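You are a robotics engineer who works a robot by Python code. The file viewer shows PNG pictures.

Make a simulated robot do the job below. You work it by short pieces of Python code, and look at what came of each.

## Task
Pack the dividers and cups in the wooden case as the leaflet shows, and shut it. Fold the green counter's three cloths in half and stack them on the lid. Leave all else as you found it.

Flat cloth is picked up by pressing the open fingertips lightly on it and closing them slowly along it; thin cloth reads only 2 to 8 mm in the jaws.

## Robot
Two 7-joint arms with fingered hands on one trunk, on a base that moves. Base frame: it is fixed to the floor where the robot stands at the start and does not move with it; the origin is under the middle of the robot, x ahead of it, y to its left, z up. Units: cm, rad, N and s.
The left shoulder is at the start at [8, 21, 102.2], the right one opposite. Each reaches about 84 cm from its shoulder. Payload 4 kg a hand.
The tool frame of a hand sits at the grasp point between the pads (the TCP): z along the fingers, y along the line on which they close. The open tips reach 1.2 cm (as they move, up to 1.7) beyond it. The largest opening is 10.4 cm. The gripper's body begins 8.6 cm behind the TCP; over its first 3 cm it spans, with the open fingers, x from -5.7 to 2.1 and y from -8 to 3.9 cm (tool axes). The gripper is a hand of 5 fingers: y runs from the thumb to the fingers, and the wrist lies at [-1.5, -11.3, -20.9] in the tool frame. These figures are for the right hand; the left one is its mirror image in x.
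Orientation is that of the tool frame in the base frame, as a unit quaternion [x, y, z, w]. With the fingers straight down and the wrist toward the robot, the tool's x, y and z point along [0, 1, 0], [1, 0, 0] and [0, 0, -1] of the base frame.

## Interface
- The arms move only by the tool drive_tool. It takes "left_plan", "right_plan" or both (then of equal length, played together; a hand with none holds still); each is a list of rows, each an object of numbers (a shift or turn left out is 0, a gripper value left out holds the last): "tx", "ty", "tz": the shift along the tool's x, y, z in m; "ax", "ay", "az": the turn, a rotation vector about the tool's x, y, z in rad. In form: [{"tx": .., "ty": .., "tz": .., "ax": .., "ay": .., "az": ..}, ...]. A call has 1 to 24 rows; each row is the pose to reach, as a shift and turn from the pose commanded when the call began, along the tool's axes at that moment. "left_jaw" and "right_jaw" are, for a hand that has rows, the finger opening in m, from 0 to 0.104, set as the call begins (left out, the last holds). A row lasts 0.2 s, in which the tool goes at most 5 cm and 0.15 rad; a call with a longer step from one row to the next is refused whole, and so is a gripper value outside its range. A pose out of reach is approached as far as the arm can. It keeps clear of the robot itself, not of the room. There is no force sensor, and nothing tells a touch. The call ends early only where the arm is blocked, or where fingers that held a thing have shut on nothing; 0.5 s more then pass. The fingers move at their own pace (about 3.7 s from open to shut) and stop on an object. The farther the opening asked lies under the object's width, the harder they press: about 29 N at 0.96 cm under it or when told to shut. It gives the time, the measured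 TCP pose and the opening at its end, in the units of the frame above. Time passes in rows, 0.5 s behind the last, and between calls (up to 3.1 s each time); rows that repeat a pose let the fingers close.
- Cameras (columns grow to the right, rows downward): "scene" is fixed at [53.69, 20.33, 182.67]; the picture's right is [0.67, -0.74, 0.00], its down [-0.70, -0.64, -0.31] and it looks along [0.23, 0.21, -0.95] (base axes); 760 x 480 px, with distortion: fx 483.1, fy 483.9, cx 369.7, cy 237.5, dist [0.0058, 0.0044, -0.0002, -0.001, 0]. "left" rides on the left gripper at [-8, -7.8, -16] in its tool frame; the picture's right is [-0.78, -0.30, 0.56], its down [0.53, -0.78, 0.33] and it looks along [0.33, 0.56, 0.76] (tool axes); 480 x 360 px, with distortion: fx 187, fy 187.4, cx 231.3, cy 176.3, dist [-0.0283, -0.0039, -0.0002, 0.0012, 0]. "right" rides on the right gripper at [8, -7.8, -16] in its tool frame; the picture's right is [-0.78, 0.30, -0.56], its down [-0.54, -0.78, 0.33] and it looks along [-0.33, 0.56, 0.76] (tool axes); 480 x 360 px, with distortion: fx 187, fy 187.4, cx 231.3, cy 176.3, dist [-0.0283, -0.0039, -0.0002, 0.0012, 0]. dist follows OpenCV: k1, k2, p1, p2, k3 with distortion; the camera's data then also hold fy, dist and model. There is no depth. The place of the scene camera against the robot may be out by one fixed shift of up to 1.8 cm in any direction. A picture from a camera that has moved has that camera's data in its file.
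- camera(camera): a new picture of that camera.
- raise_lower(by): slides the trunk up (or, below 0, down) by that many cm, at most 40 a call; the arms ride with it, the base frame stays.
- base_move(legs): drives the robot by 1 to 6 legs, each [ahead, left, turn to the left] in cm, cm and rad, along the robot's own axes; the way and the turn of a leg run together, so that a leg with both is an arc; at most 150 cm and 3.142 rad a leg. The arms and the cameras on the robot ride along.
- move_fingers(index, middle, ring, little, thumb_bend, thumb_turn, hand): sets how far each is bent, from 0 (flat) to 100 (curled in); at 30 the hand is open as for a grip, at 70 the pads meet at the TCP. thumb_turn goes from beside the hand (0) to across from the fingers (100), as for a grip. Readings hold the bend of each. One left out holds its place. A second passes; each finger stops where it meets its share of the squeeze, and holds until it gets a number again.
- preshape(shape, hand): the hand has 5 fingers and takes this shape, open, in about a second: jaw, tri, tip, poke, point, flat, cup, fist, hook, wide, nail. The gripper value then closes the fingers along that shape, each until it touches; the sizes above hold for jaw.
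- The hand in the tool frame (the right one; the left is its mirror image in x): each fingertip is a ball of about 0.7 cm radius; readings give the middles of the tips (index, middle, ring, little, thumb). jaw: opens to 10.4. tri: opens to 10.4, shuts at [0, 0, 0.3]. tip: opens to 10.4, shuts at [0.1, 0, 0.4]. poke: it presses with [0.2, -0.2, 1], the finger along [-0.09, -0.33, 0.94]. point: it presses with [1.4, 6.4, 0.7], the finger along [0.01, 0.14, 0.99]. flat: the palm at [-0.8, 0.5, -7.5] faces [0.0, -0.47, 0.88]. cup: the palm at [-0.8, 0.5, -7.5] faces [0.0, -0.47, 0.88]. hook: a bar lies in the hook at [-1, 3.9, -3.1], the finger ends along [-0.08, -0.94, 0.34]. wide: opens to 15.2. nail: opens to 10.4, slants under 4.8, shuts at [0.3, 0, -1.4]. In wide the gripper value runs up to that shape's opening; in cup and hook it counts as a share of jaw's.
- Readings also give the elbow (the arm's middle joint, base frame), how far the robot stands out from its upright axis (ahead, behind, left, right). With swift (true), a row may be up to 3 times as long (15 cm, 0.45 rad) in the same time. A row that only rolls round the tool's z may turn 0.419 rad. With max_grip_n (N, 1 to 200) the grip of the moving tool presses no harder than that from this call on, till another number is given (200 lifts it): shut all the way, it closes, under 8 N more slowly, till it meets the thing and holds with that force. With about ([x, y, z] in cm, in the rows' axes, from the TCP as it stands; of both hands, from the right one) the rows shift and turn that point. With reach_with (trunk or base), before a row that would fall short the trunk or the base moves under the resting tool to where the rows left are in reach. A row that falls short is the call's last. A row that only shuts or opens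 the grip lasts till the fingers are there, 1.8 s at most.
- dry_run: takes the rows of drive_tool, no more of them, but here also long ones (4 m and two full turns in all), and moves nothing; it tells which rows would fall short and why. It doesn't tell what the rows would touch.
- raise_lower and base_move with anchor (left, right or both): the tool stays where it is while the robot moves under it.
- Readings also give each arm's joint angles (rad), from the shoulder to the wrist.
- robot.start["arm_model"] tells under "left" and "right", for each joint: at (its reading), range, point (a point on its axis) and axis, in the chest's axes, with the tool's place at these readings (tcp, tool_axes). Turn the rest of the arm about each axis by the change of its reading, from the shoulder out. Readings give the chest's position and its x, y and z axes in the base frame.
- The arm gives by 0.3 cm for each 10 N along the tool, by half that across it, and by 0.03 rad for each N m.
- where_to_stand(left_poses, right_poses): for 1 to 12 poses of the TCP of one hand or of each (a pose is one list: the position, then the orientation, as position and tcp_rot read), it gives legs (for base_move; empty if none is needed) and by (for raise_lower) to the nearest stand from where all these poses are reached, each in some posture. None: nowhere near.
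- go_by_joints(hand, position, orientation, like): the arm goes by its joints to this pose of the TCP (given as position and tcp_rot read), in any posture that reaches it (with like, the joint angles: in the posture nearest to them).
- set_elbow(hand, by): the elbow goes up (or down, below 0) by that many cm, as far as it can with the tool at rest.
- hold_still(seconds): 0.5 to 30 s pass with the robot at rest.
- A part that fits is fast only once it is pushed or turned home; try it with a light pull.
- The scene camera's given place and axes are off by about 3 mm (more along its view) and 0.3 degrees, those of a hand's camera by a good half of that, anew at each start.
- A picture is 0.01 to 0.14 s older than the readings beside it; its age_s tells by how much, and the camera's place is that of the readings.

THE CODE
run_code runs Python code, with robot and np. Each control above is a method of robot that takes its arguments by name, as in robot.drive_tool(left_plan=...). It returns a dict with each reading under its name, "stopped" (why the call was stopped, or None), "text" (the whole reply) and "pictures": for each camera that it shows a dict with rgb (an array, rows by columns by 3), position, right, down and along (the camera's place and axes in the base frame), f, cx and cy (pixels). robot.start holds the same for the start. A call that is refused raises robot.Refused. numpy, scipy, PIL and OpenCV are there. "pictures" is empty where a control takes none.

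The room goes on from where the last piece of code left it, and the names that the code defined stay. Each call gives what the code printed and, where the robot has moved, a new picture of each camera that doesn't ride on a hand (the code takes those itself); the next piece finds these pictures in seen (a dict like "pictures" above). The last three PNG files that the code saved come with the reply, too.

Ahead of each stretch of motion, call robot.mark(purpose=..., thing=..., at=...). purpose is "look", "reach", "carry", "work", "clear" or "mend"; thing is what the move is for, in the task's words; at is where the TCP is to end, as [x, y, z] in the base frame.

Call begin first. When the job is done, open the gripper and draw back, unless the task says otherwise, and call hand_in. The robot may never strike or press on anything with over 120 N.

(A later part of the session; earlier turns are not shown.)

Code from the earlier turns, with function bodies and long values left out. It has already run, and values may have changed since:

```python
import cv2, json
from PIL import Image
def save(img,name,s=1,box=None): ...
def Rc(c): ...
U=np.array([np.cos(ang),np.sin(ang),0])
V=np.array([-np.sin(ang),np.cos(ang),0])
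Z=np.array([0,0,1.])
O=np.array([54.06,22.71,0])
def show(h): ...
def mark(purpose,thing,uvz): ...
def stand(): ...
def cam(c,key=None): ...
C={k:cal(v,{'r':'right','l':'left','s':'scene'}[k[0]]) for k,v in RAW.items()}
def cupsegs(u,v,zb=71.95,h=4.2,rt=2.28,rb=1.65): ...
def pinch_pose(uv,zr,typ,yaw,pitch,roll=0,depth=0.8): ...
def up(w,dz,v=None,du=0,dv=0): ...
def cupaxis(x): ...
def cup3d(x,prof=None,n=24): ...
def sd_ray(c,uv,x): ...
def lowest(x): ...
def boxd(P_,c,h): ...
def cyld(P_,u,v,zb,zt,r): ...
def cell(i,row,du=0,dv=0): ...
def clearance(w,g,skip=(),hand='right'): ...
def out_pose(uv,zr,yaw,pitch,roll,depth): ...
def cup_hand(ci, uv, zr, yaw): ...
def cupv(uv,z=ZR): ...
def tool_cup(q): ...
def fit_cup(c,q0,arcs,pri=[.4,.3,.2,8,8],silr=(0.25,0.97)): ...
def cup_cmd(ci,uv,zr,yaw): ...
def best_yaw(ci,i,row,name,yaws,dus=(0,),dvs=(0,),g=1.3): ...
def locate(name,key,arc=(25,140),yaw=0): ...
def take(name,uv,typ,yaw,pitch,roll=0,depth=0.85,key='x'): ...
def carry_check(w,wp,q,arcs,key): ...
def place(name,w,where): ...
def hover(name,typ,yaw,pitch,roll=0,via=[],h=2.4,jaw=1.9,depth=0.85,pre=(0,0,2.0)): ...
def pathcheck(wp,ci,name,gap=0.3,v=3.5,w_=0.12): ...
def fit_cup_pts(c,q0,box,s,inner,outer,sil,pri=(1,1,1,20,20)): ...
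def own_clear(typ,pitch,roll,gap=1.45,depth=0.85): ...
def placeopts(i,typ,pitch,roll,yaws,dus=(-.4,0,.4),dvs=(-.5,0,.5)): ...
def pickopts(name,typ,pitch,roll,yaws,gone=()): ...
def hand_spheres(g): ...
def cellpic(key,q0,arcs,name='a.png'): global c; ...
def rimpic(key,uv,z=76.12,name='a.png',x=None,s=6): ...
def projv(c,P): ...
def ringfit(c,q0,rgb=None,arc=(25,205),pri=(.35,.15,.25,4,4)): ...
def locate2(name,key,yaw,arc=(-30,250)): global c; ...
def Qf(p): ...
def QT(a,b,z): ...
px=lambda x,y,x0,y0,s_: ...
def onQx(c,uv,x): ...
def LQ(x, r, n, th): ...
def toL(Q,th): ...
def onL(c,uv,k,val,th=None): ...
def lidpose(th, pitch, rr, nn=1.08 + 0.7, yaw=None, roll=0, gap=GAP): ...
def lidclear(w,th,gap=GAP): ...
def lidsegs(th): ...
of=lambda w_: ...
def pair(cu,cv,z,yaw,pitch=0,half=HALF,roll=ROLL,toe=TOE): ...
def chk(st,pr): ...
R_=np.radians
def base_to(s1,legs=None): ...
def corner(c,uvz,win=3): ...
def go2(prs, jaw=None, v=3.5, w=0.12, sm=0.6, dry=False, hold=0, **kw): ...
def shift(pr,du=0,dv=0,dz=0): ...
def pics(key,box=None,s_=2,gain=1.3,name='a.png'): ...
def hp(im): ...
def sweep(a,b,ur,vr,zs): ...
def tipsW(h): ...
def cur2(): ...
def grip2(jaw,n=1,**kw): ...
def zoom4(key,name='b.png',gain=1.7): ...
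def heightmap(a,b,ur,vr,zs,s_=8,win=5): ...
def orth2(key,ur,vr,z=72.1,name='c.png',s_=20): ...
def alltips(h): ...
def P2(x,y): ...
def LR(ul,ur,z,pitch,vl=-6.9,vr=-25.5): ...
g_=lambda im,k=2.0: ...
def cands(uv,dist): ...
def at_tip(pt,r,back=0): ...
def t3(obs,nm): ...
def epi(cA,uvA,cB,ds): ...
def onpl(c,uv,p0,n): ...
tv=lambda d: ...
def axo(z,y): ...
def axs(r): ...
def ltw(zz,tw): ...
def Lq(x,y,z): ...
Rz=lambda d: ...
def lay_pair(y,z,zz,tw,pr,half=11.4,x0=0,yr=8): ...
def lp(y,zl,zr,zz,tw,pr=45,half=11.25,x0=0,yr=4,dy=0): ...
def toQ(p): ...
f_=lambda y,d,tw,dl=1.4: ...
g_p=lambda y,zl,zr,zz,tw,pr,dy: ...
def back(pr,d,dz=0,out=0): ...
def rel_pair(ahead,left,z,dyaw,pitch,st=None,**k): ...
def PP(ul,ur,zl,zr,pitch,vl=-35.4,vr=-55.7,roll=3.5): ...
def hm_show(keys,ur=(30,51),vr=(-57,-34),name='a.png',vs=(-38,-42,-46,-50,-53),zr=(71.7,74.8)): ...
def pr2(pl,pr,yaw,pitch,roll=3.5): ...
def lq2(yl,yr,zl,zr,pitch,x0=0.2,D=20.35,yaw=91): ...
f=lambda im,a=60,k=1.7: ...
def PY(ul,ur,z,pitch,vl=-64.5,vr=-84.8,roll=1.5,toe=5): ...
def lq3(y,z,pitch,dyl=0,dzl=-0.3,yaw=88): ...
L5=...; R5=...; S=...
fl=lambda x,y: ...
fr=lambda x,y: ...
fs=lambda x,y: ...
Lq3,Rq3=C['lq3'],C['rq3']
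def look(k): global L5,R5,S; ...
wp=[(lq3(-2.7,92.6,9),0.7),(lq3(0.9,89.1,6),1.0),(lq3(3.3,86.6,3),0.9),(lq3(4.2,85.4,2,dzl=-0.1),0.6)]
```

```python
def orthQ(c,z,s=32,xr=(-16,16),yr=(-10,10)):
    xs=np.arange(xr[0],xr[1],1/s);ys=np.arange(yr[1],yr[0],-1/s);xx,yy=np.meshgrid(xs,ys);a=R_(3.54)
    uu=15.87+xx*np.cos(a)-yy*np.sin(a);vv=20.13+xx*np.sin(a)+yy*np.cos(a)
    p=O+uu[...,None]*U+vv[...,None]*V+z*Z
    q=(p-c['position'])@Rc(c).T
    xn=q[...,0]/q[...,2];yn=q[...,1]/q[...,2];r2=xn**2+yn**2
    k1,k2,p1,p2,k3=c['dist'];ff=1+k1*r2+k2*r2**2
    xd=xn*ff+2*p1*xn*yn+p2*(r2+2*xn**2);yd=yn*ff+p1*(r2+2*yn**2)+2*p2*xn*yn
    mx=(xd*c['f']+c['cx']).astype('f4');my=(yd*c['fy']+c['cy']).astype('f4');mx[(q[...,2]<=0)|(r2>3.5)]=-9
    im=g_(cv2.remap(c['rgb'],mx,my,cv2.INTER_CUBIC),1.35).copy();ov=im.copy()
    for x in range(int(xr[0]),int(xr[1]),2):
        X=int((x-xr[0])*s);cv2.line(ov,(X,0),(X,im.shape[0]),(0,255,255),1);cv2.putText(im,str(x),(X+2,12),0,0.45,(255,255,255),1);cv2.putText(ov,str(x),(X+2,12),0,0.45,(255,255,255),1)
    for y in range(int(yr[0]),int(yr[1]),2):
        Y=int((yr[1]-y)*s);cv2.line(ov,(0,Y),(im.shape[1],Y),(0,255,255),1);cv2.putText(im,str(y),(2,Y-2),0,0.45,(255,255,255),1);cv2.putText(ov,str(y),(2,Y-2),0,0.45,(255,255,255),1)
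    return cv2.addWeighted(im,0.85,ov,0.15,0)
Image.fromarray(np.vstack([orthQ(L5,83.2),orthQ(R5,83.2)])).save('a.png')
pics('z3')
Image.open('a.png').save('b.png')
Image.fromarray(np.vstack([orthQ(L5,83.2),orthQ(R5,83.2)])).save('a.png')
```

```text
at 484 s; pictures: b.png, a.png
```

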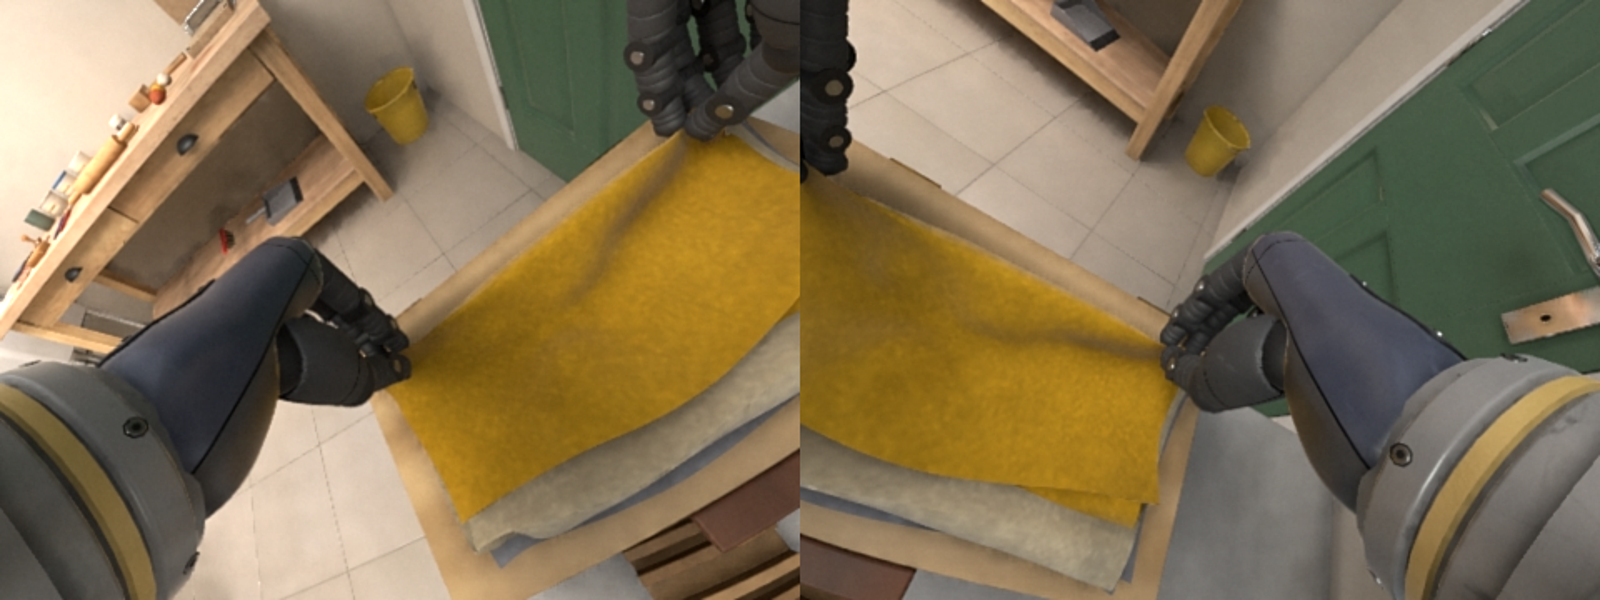

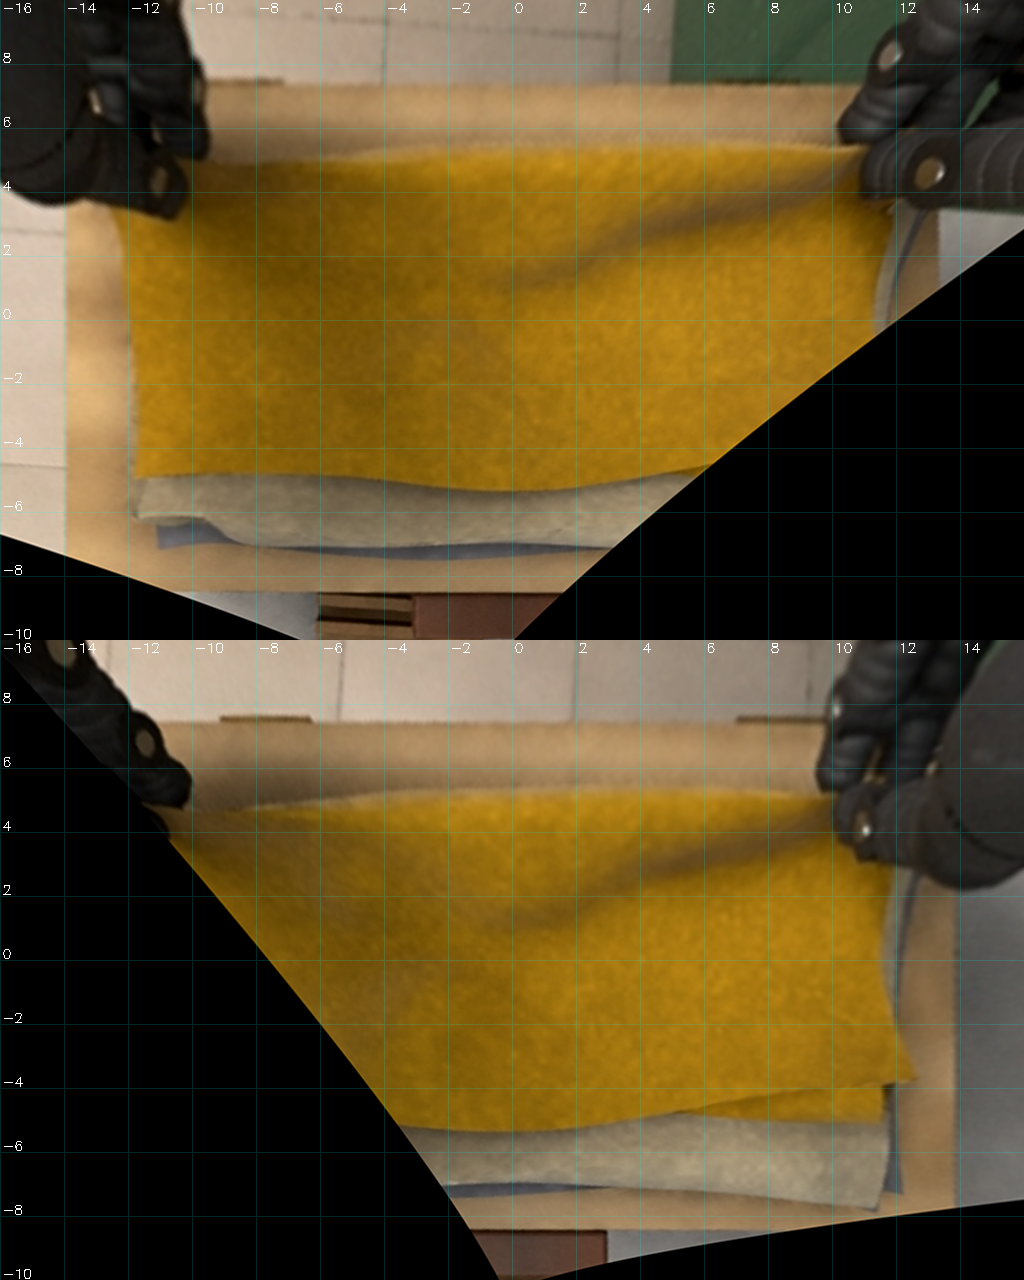

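```python
show('left'); show('right')
print(cur2())
```

```text
left uvz [ 5.4  23.76 85.33] ypr [85.07  2.25 -3.73] gap 0.0 elbow [-13.24 -11.64  93.6 ] q [-1.016, 0.941, 0.86, 1.314, -1.0, -1.307, 0.525] t 484.2
right uvz [25.69 25.05 85.4 ] ypr [91.06  1.83  3.47] gap 0.39 elbow [ 13.85 -11.04  95.1 ] q [0.089, 1.026, -0.04, 0.852, 0.436, -1.323, -0.538] t 484.2
{'left': (array([ 5.41, 23.69, 85.3 ]), Rotation.from_matrix(array([[-0.99, -0.15,  0.06],
                            [-0.15,  0.99,  0.04],
                            [-0.06,  0.03, -1.  ]]))), 'right': (array([25.82, 24.95, 85.4 ]), Rotation.from_matrix(array([[-0.97, -0.25, -0.07],
                            [-0.25,  0.97,  0.02],
                            [ 0.06,  0.03, -1.  ]])))}
at 484 s; pictures: none, as the robot has not moved
```

```python
pr=lq3(4.4,91,2,dzl=-0.1)
mark('clear','yellow cloth',pr['right'][0])
r=grip2(2.6,1);print(r['stopped'])
r=go2([(lq3(4.3,86.6,2,dzl=-0.1),0.6),(lq3(4.4,91,2,dzl=-0.1),1.5)]);print(r['stopped'])
show('left');show('right')
look('y_rel')
```

```text
left uvz [ 5.37 23.74 85.32] ypr [85.07  2.25 -3.73] gap 2.51 elbow [-13.24 -11.64  93.6 ] q [-1.016, 0.941, 0.86, 1.316, -1.0, -1.309, 0.525] t 485.4
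   err [-0.04  0.05  0.02] [-0.25 -0.23 -0.06]
right uvz [25.73 25.03 85.4 ] ypr [91.06  1.83  3.47] gap 2.65 elbow [ 13.85 -11.04  95.1 ] q [0.089, 1.026, -0.04, 0.852, 0.438, -1.323, -0.539] t 485.4
   err [-0.09  0.07  0.  ] [ 0.17 -0.03 -0.05]
None
left uvz [ 5.39 23.97 90.9 ] ypr [85.07  2.25 -3.73] gap 2.51 elbow [-11.33 -10.97  96.4 ] q [-0.995, 1.058, 0.826, 1.333, -1.052, -1.4, 0.454] t 487.3
   err [-0.    0.08  0.  ] [-0.25 -0.23 -0.06]
right uvz [25.73 25.22 90.96] ypr [91.06  1.83  3.47] gap 2.65 elbow [14.68 -9.7  97.6 ] q [0.087, 1.124, -0.042, 0.867, 0.431, -1.424, -0.49] t 487.3
   err [-0.07  0.07 -0.04] [ 0.17 -0.03 -0.05]
None
left uvz [ 5.39 23.97 90.9 ] ypr [85.07  2.25 -3.73] gap 2.51 elbow [-11.33 -10.97  96.4 ] q [-0.995, 1.058, 0.826, 1.333, -1.052, -1.4, 0.454] t 487.3
right uvz [25.73 25.22 90.96] ypr [91.06  1.83  3.47] gap 2.65 elbow [14.68 -9.7  97.6 ] q [0.087, 1.124, -0.042, 0.867, 0.431, -1.424, -0.49] t 487.3
Traceback (most recent call last):
  File "code228", line 6, in <module>
    look('y_rel')
    ~~~~^^^^^^^^^
  File "code224", line 8, in look
    save(f(L5['rgb'],10,1.7),'a.png',5,(220,70,480,290));save(f(R5['rgb'],10,1.7),'b.png',5,(0,70,260,290));save(g_(S['rgb'],1.5),'c.png',6,(240,170,440,390))
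         ~^^^^^^^^^^^^^^^^^^
  File "code120", line 14, in shift
    def shift(pr,du=0,dv=0,dz=0): return {h:(pr[h][0]+[du,dv,dz],pr[h][1]) for h in pr}
                                          ^^^^^^^^^^^^^^^^^^^^^^^^^^^^^^^^
TypeError: unhashable type: 'numpy.ndarray'
at 487 s; pictures: scene, a.png
```

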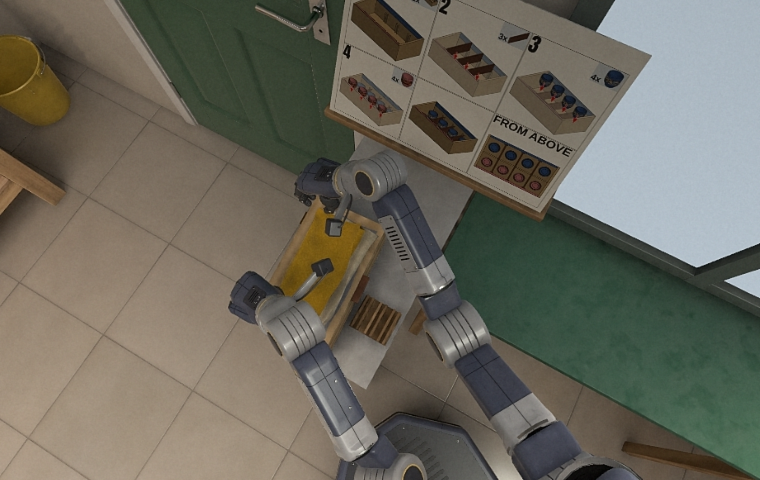

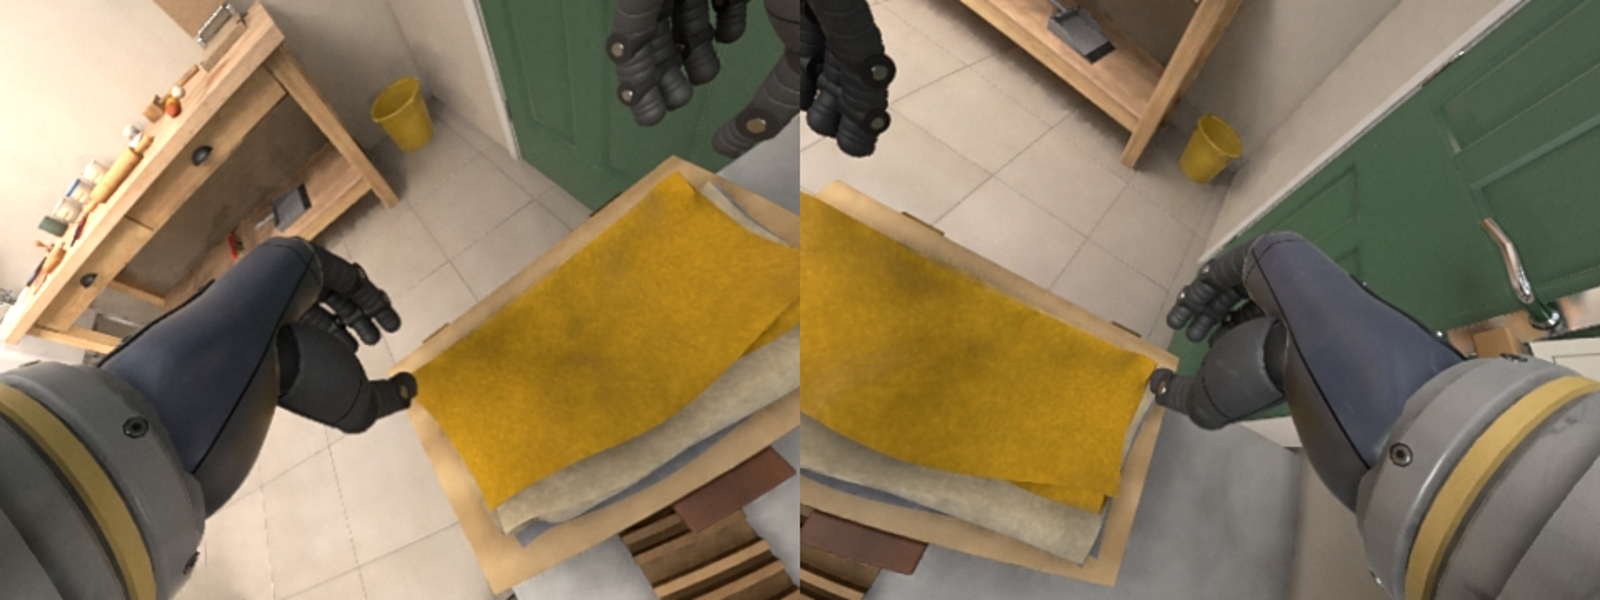

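```python
a=orthQ(L5,83.2);b=orthQ(R5,83.2)
from PIL import Image
print(a.shape)
Image.fromarray(np.hstack([a,b]).astype(np.uint8)).save('a.png')
save(g_(S['rgb'],1.5),'c.png',5,(220,170,420,390))
```

```text
(640, 1024, 3)
at 487 s; pictures: c.png
```

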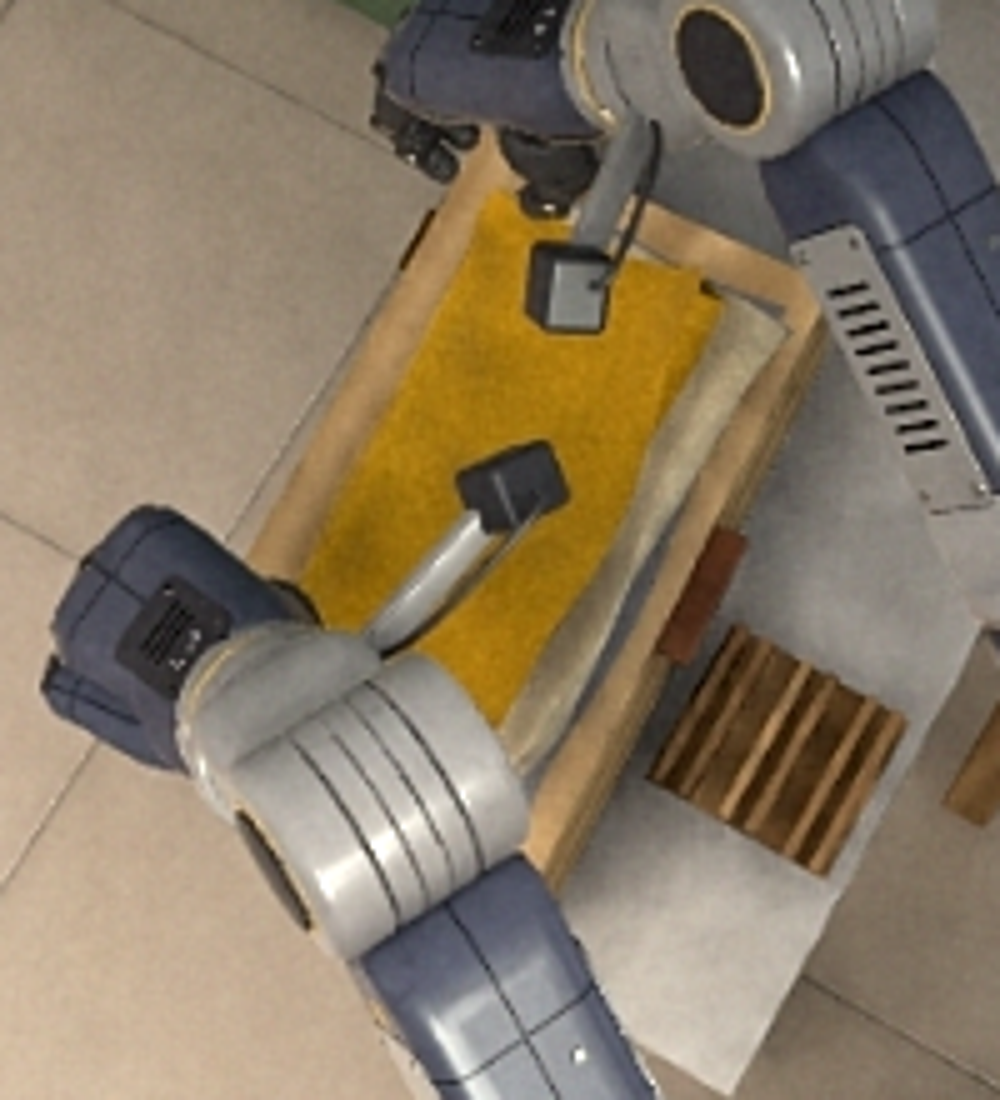

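```python
Image.fromarray(a).save('oa.png');Image.fromarray(b).save('ob.png')
```

```text
at 487 s; pictures: oa.png, ob.png
```

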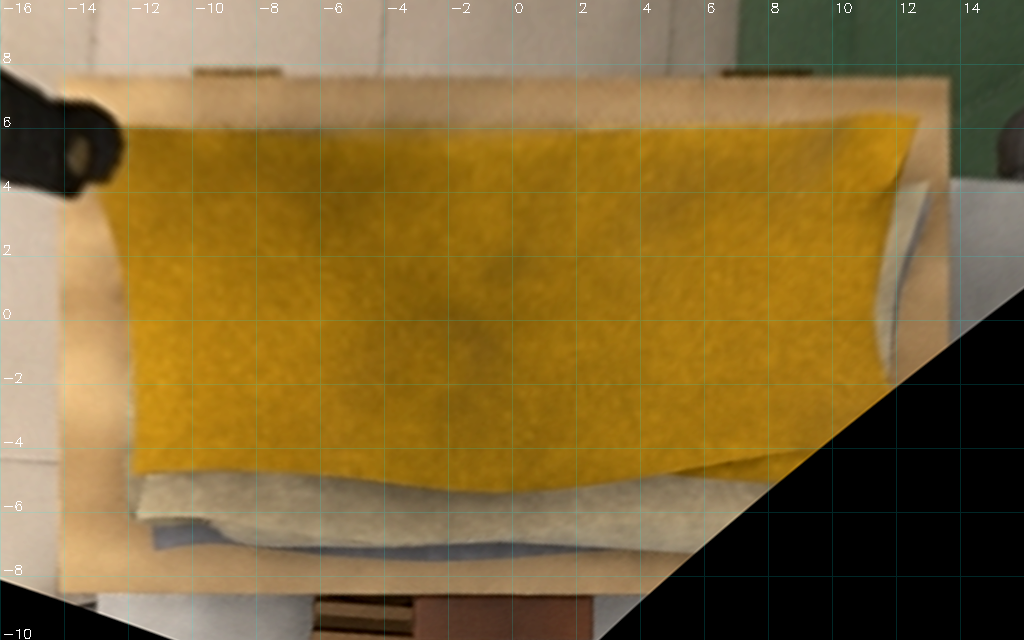

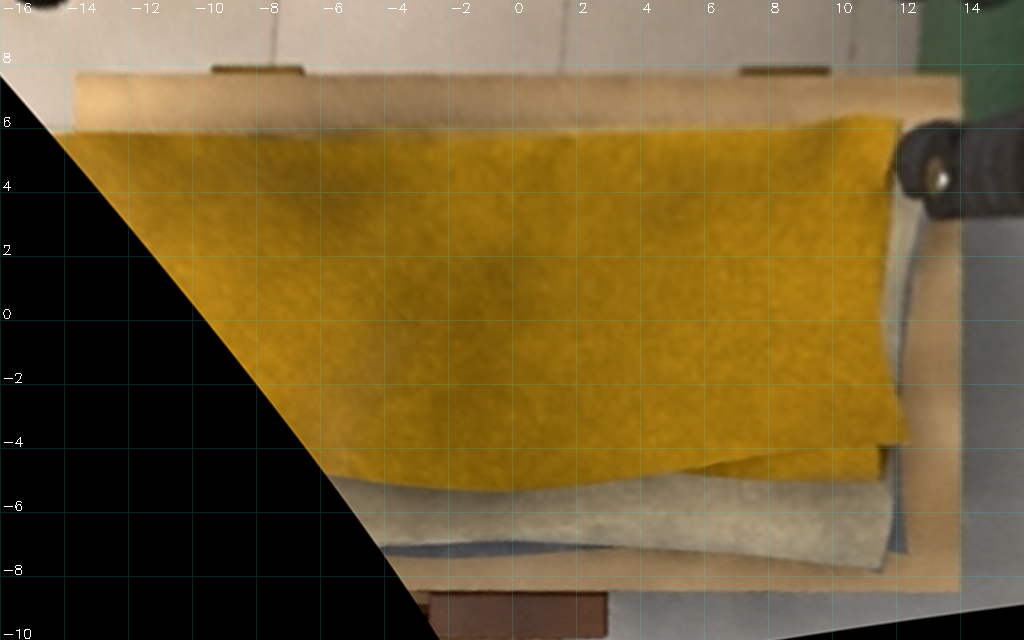

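```python
print(stand())
for args in [(44,-7,96,16,12),(42,-3,98,10,15),(40,0,99,5,20)]:
    pr=rel_pair(*args,half=13,roll=3.5)
    print(args,[(h,np.round(pr[h][0],1),np.round(toQ(pr[h][0]),1)) for h in pr])
    print(go2([(lq3(3.5,94.5,4,dzl=0),2.5),pr],jaw=8,dry=True)['text'][:400])
```

```text
[-21.86 -28.31   1.08 112.31]
(44, -7, 96, 16, 12) [('left', array([-7.5,  9.9, 96. ]), array([-79.7, -13.4,  96. ])), ('right', array([17.9,  4.3, 96. ]), array([-57. , -26.2,  96. ]))]
DRY 9 rows: every row is in reach
every row is in reach
left fingertips at the last pose, as now bent (base frame): [[45.1, 32.6, 96.0], [43.4, 32.7, 95.9], [41.7, 32.7, 96.2], [40.1, 32.8, 97.4], [44.4, 28.6, 95.2]]
right fingertips at the last pose, as now bent (base frame): [[69.7, 33.1, 96.0], [71.4, 33.2, 95.9], [73.1, 33.3, 96.2], [74.6, 33.5, 97.3], [70.6, 29.1, 95.2]]
(42, -3, 98, 10, 15) [('left', array([-11.6,  11.3,  98. ]), array([-83.2, -10.8,  98. ])), ('right', array([13.1,  3.1, 98. ]), array([-62. , -25.9,  98. ]))]
DRY 10 rows: every row is in reach
every row is in reach
left fingertips at the last pose, as now bent (base frame): [[41.0, 33.0, 98.1], [39.3, 33.2, 98.0], [37.6, 33.4, 98.3], [36.0, 33.6, 99.5], [39.8, 29.1, 97.1]]
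right fingertips at the last pose, as now bent (base frame): [[65.5, 30.9, 98.1], [67.2, 30.8, 98.0], [68.9, 30.7, 98.3], [70.4, 30.7, 99.4], [66.0, 26.9, 97.1]]
(40, 0, 99, 5, 20) [('left', array([-14.8,  12. ,  99. ]), array([-86. ,  -9.2,  99. ])), ('right', array([ 9.1,  1.7, 99. ]), array([-66.2, -26. ,  99. ]))]
DRY 11 rows: every row is in reach
every row is in reach
left fingertips at the last pose, as now bent (base frame): [[37.9, 32.8, 99.3], [36.2, 33.2, 99.2], [34.5, 33.5, 99.5], [33.0, 33.8, 100.6], [36.4, 29.2, 98.0]]
right fingertips at the last pose, as now bent (base frame): [[62.1, 28.6, 99.3], [63.8, 28.4, 99.2], [65.5, 28.1, 99.5], [66.9, 27.9, 100.6], [62.3, 24.7, 97.9]]
at 487 s; pictures: scene
```

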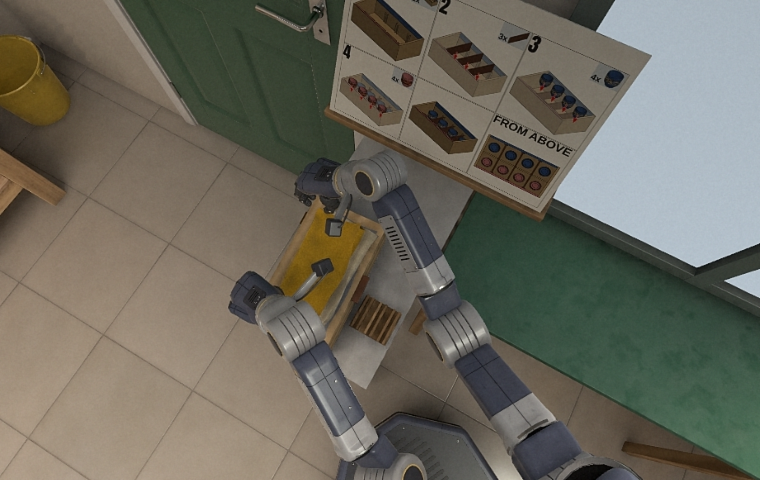

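```python
pr=rel_pair(44,-7,97,16,12,half=13,roll=3.5)
mark('clear','cloths on the lid',pr['right'][0])
r=go2([(lq3(3.5,94.5,4,dzl=0),2.5),pr],jaw=9);print(r['stopped'])
show('left');show('right')
pics('fin');C['sfin']=cam('scene','sfin');L5,R5,S=C['lfin'],C['rfin'],C['sfin']
save(g_(S['rgb'],1.5),'c.png',5,(220,170,420,390))
Image.fromarray(np.vstack([orthQ(R5,83.2),orthQ(S,83.2)])).save('ob.png')
```

```text
left uvz [-7.54  9.94 96.98] ypr [74.57 12.12 -3.48] gap 9.25 elbow [-18.89 -19.75  89.5 ] q [-1.435, 0.759, 0.764, 2.203, -1.063, -1.688, 0.112] t 489.5
   err [-0.06  0.09 -0.02] [-0.12  0.01  0.04]
right uvz [17.87  4.31 96.97] ypr [80.41 12.07  3.51] gap 9.04 elbow [ 10.11 -18.89  86.9 ] q [0.182, 0.632, 0.056, 2.084, 0.463, -1.929, -0.209] t 489.5
   err [-0.05  0.03 -0.03] [-0.09 -0.03  0.19]
None
left uvz [-7.54  9.94 96.98] ypr [74.57 12.12 -3.48] gap 9.25 elbow [-18.89 -19.75  89.5 ] q [-1.435, 0.759, 0.764, 2.203, -1.063, -1.688, 0.112] t 489.5
right uvz [17.87  4.31 96.97] ypr [80.41 12.07  3.51] gap 9.04 elbow [ 10.11 -18.89  86.9 ] q [0.182, 0.632, 0.056, 2.084, 0.463, -1.929, -0.209] t 489.5
at 490 s; pictures: scene, a.png, c.png, ob.png
```

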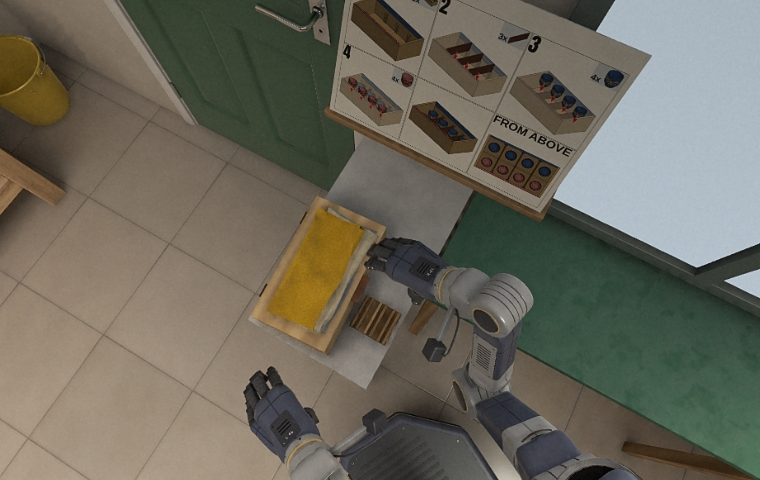

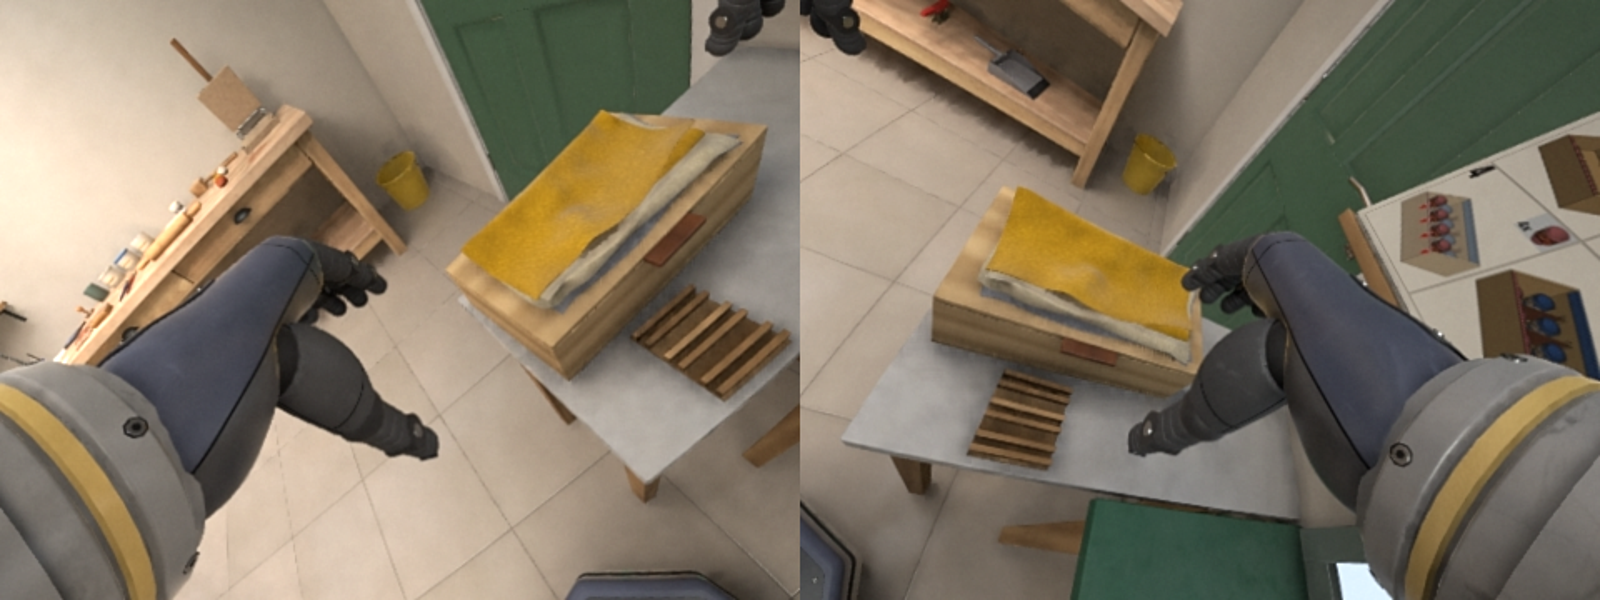

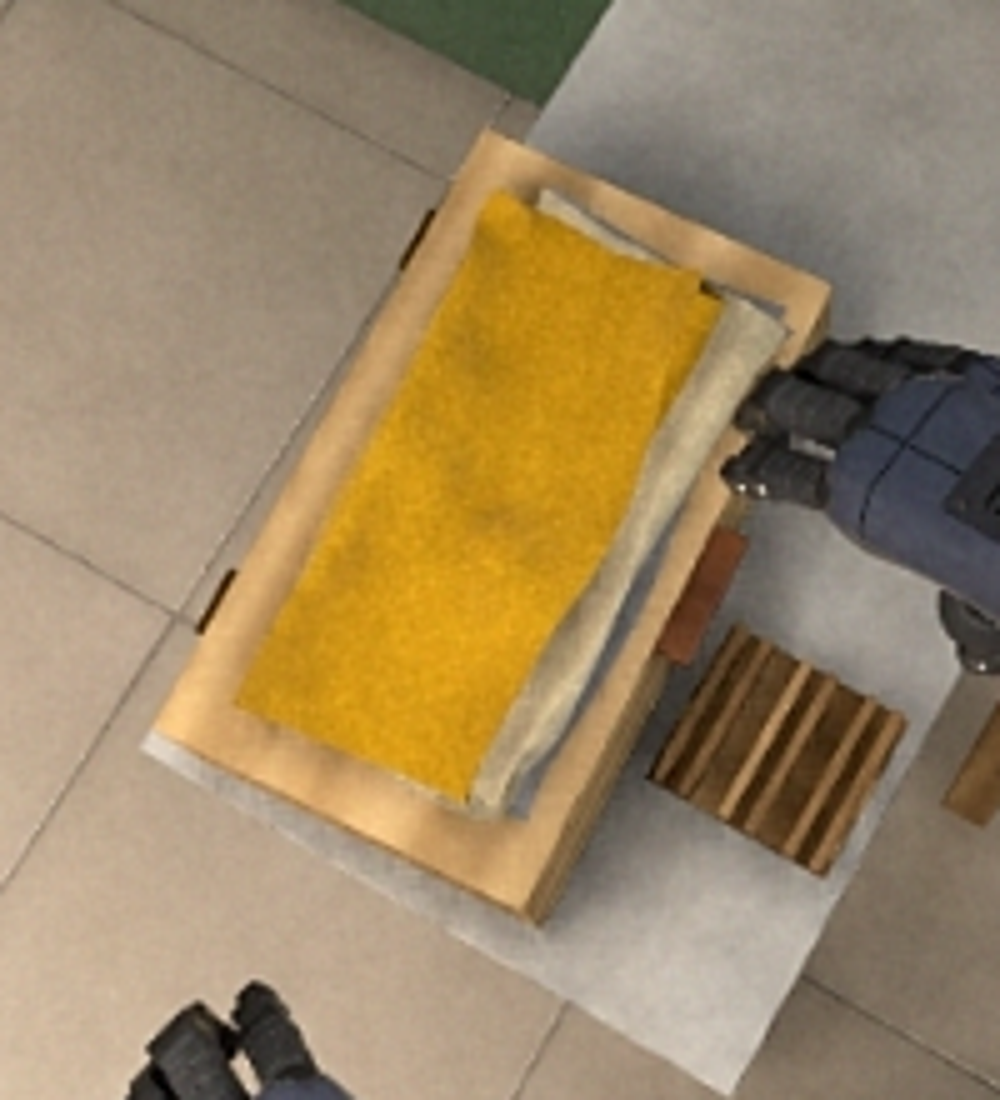

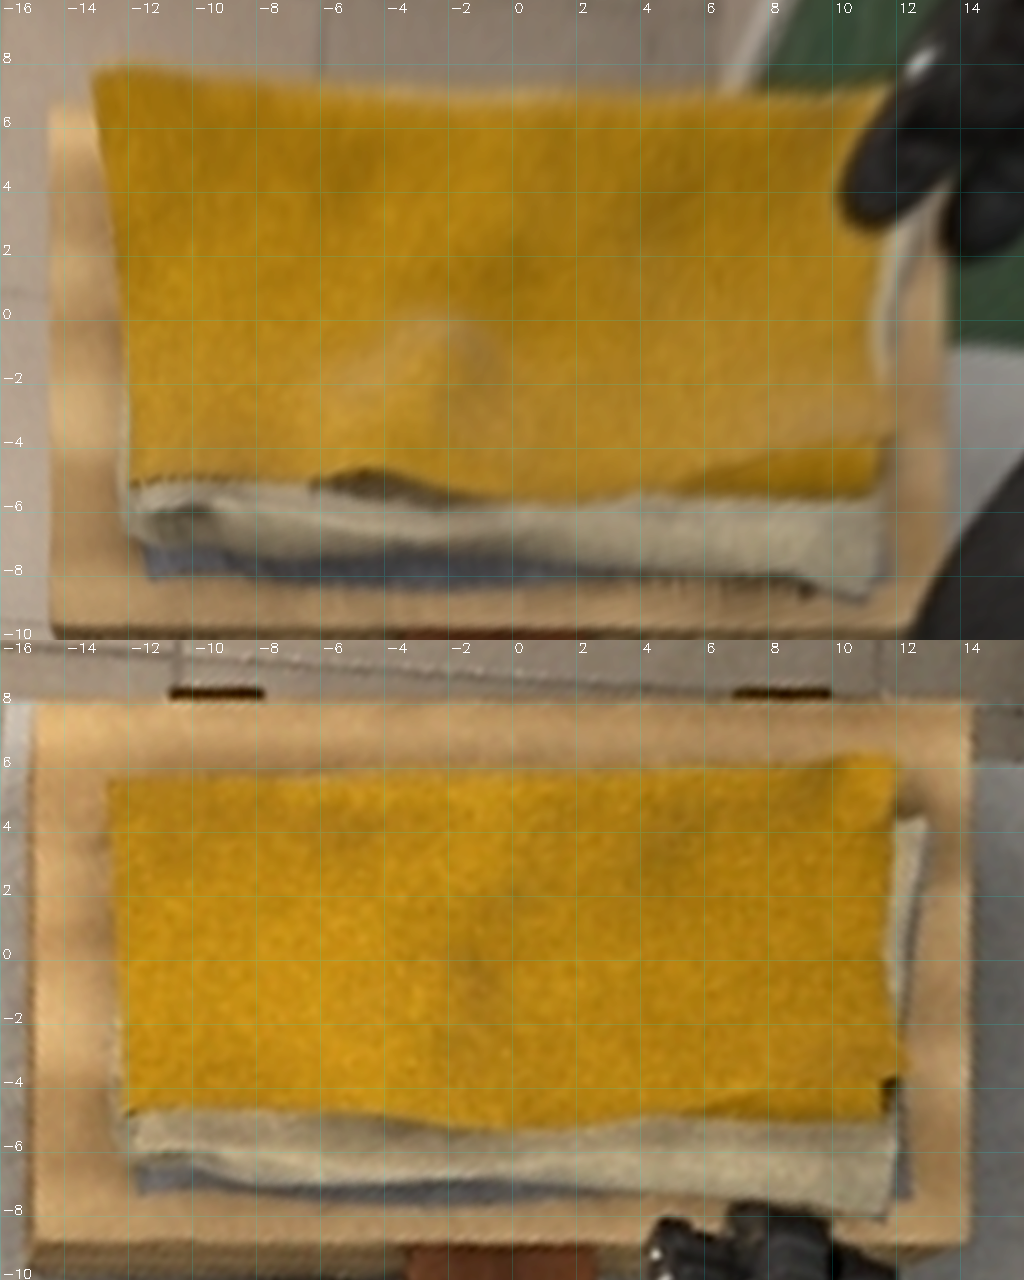

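```python
save(g_(L5['rgb'],1.3),'a.png',7,(255,55,470,235))
save(g_(R5['rgb'],1.3),'b.png',8,(70,100,255,245))
La=C['ly_rel']
save(g_(La['rgb'],1.3),'c.png',8,(235,200,385,360))
```

```text
at 490 s; pictures: a.png, b.png, c.png
```

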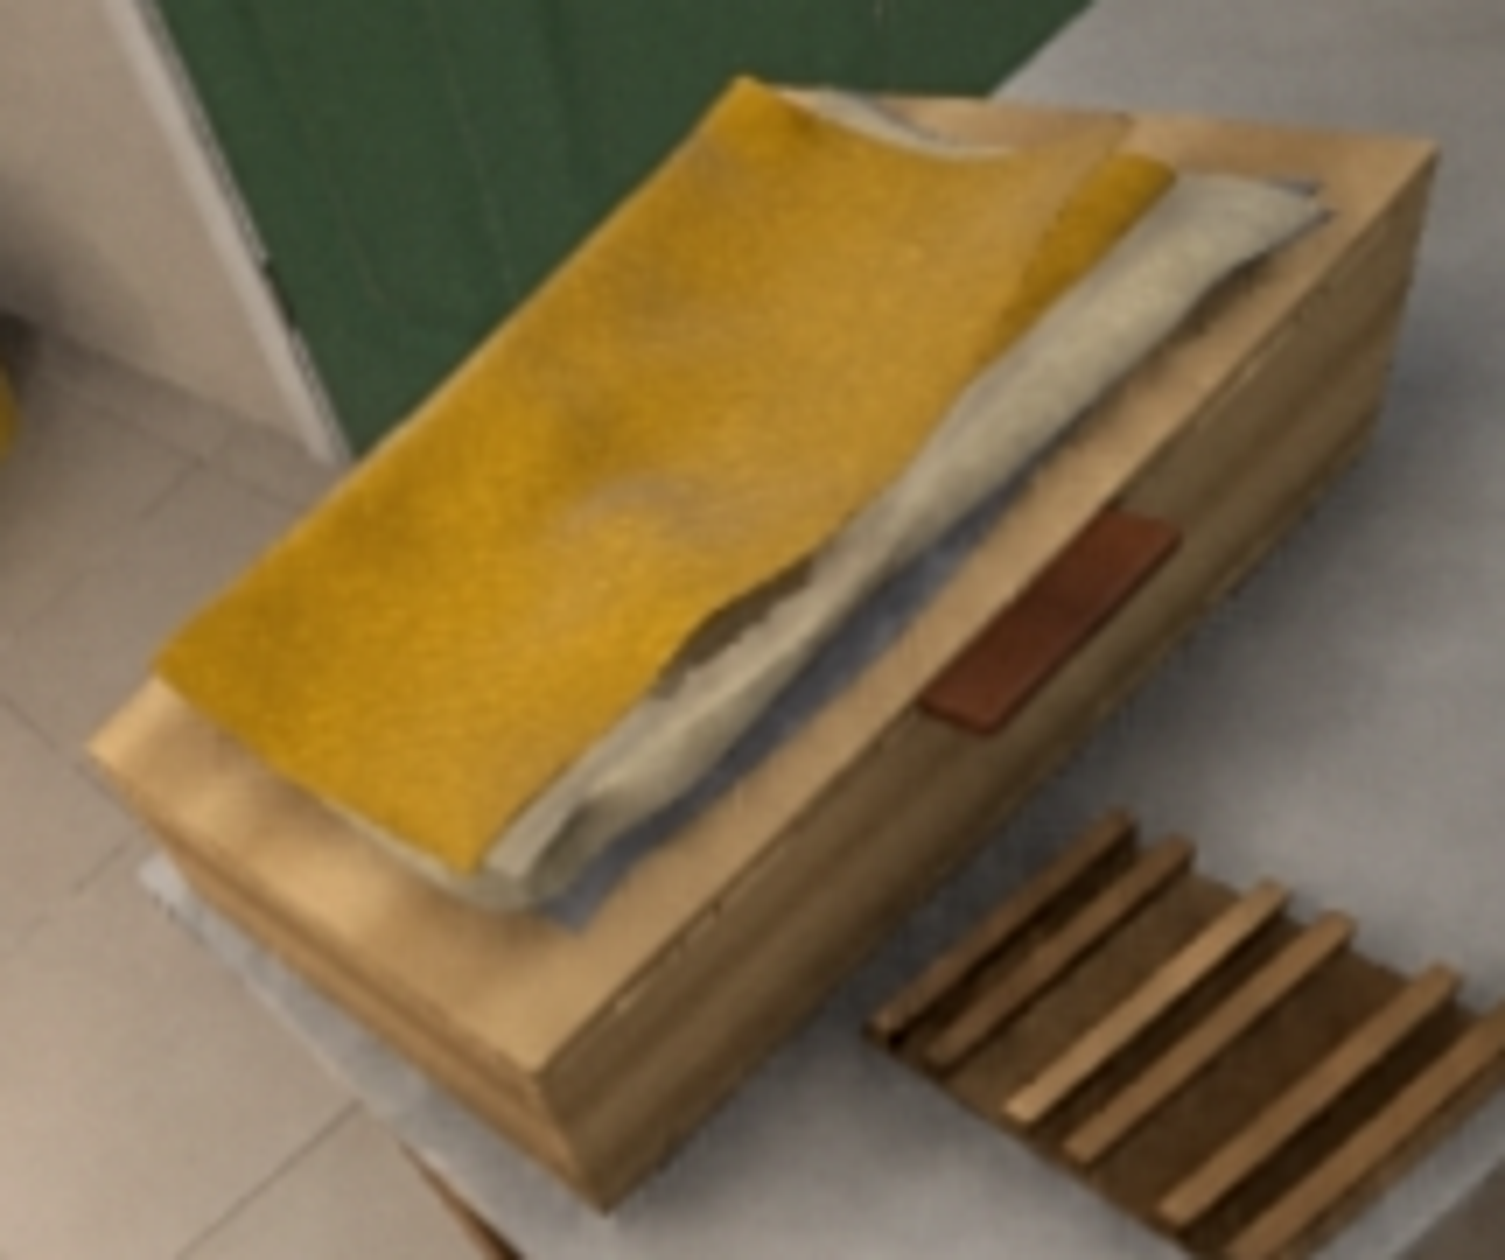

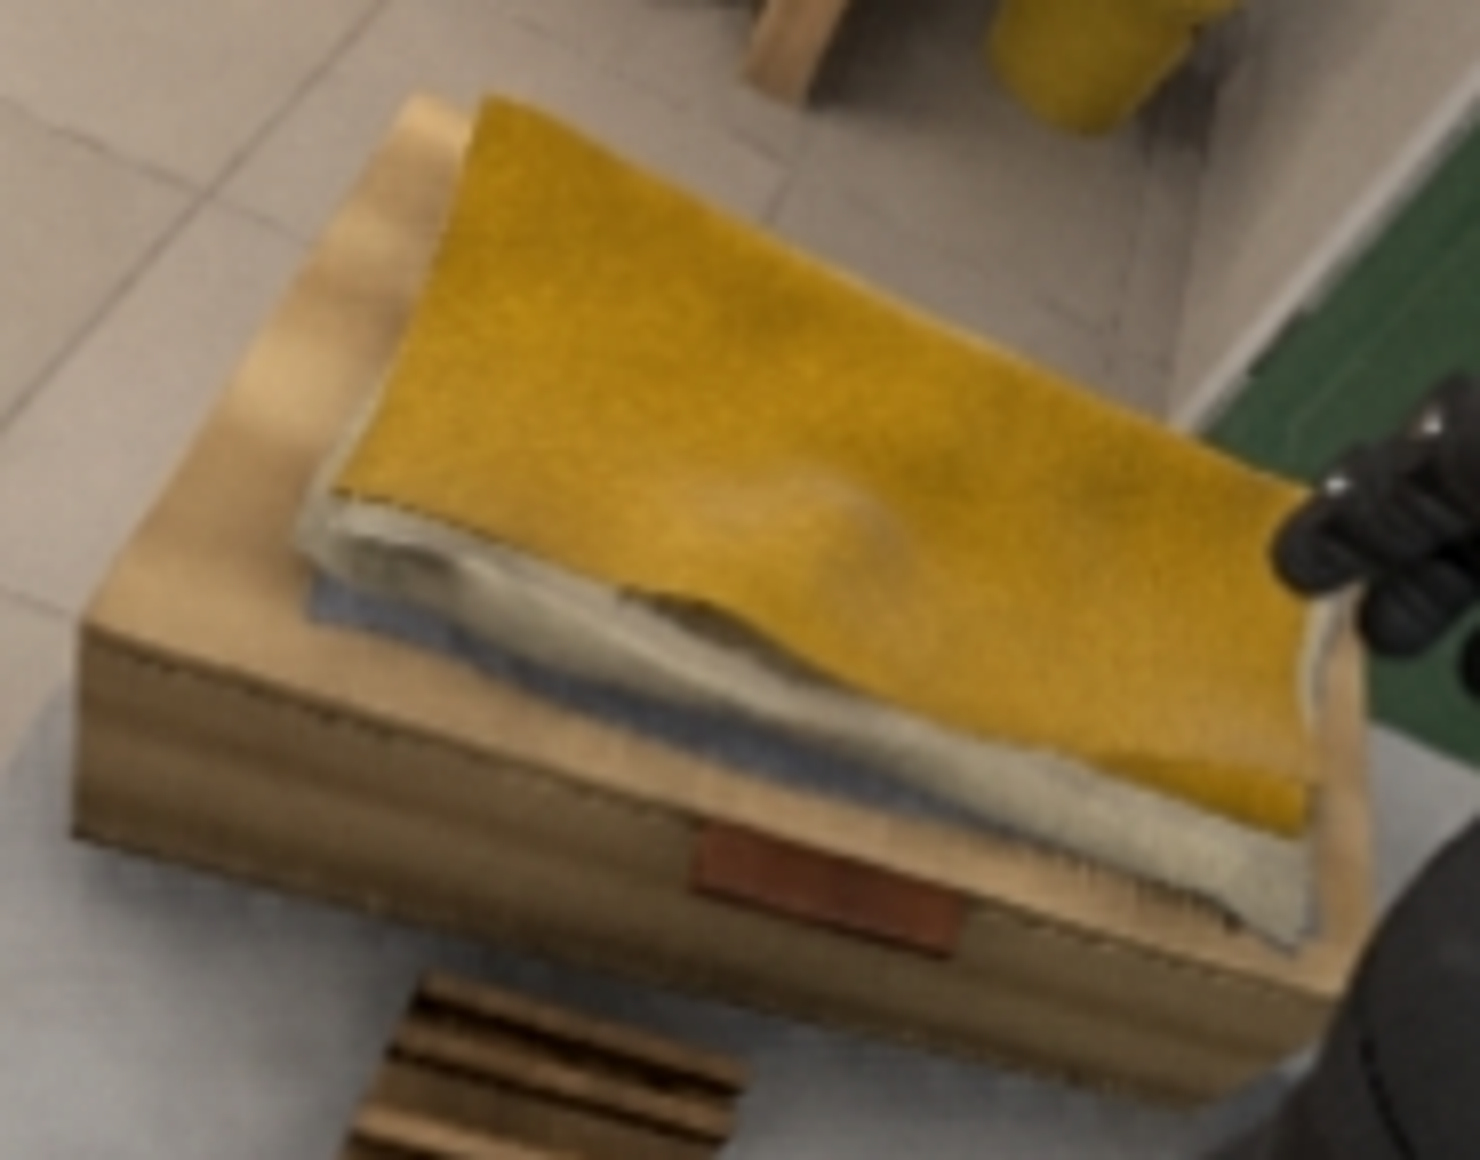

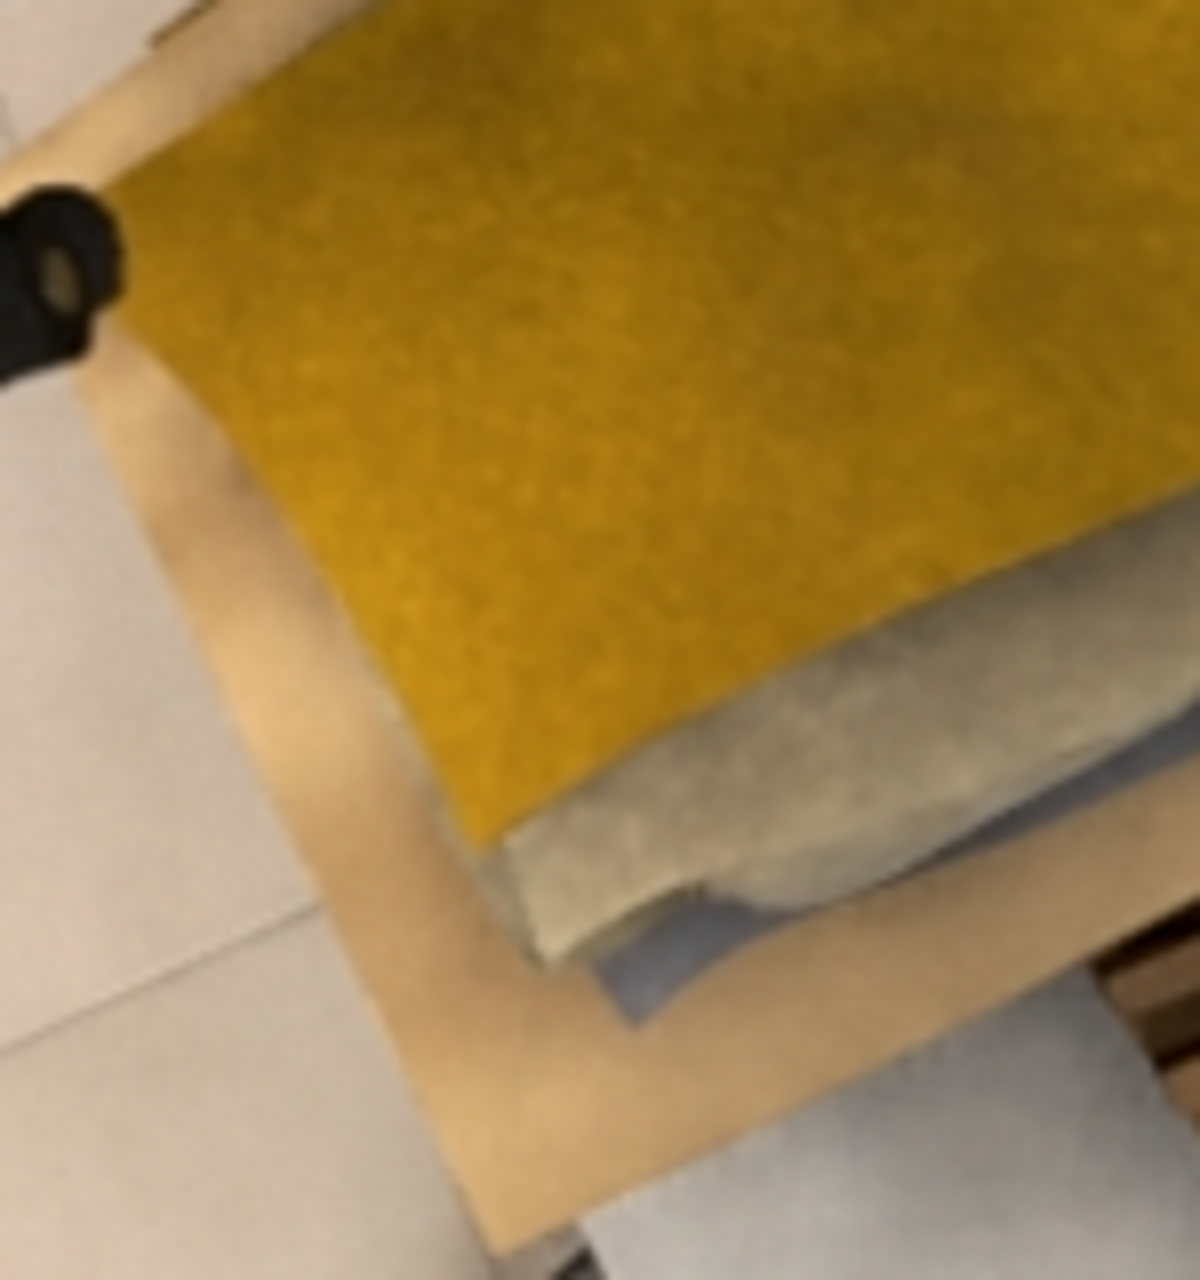

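```python
ks=list(C.keys());print(ks[-36:])
```

```text
['ly3', 'ry3', 'ly4', 'ry4', 'ly5', 'ry5', 'ly6', 'ry6', 'ly7', 'ry7', 'ly8', 'ry8', 'ly9', 'ry9', 'ly10', 'ry10', 'ly11', 'ry11', 'lz0', 'rz0', 'sz0', 'lz1', 'rz1', 'sz1', 'lz2', 'rz2', 'sz2', 'lz3', 'rz3', 'sz3', 'ly_rel', 'ry_rel', 'sy_rel', 'lfin', 'rfin', 'sfin']
at 490 s; pictures: none, as the robot has not moved
```

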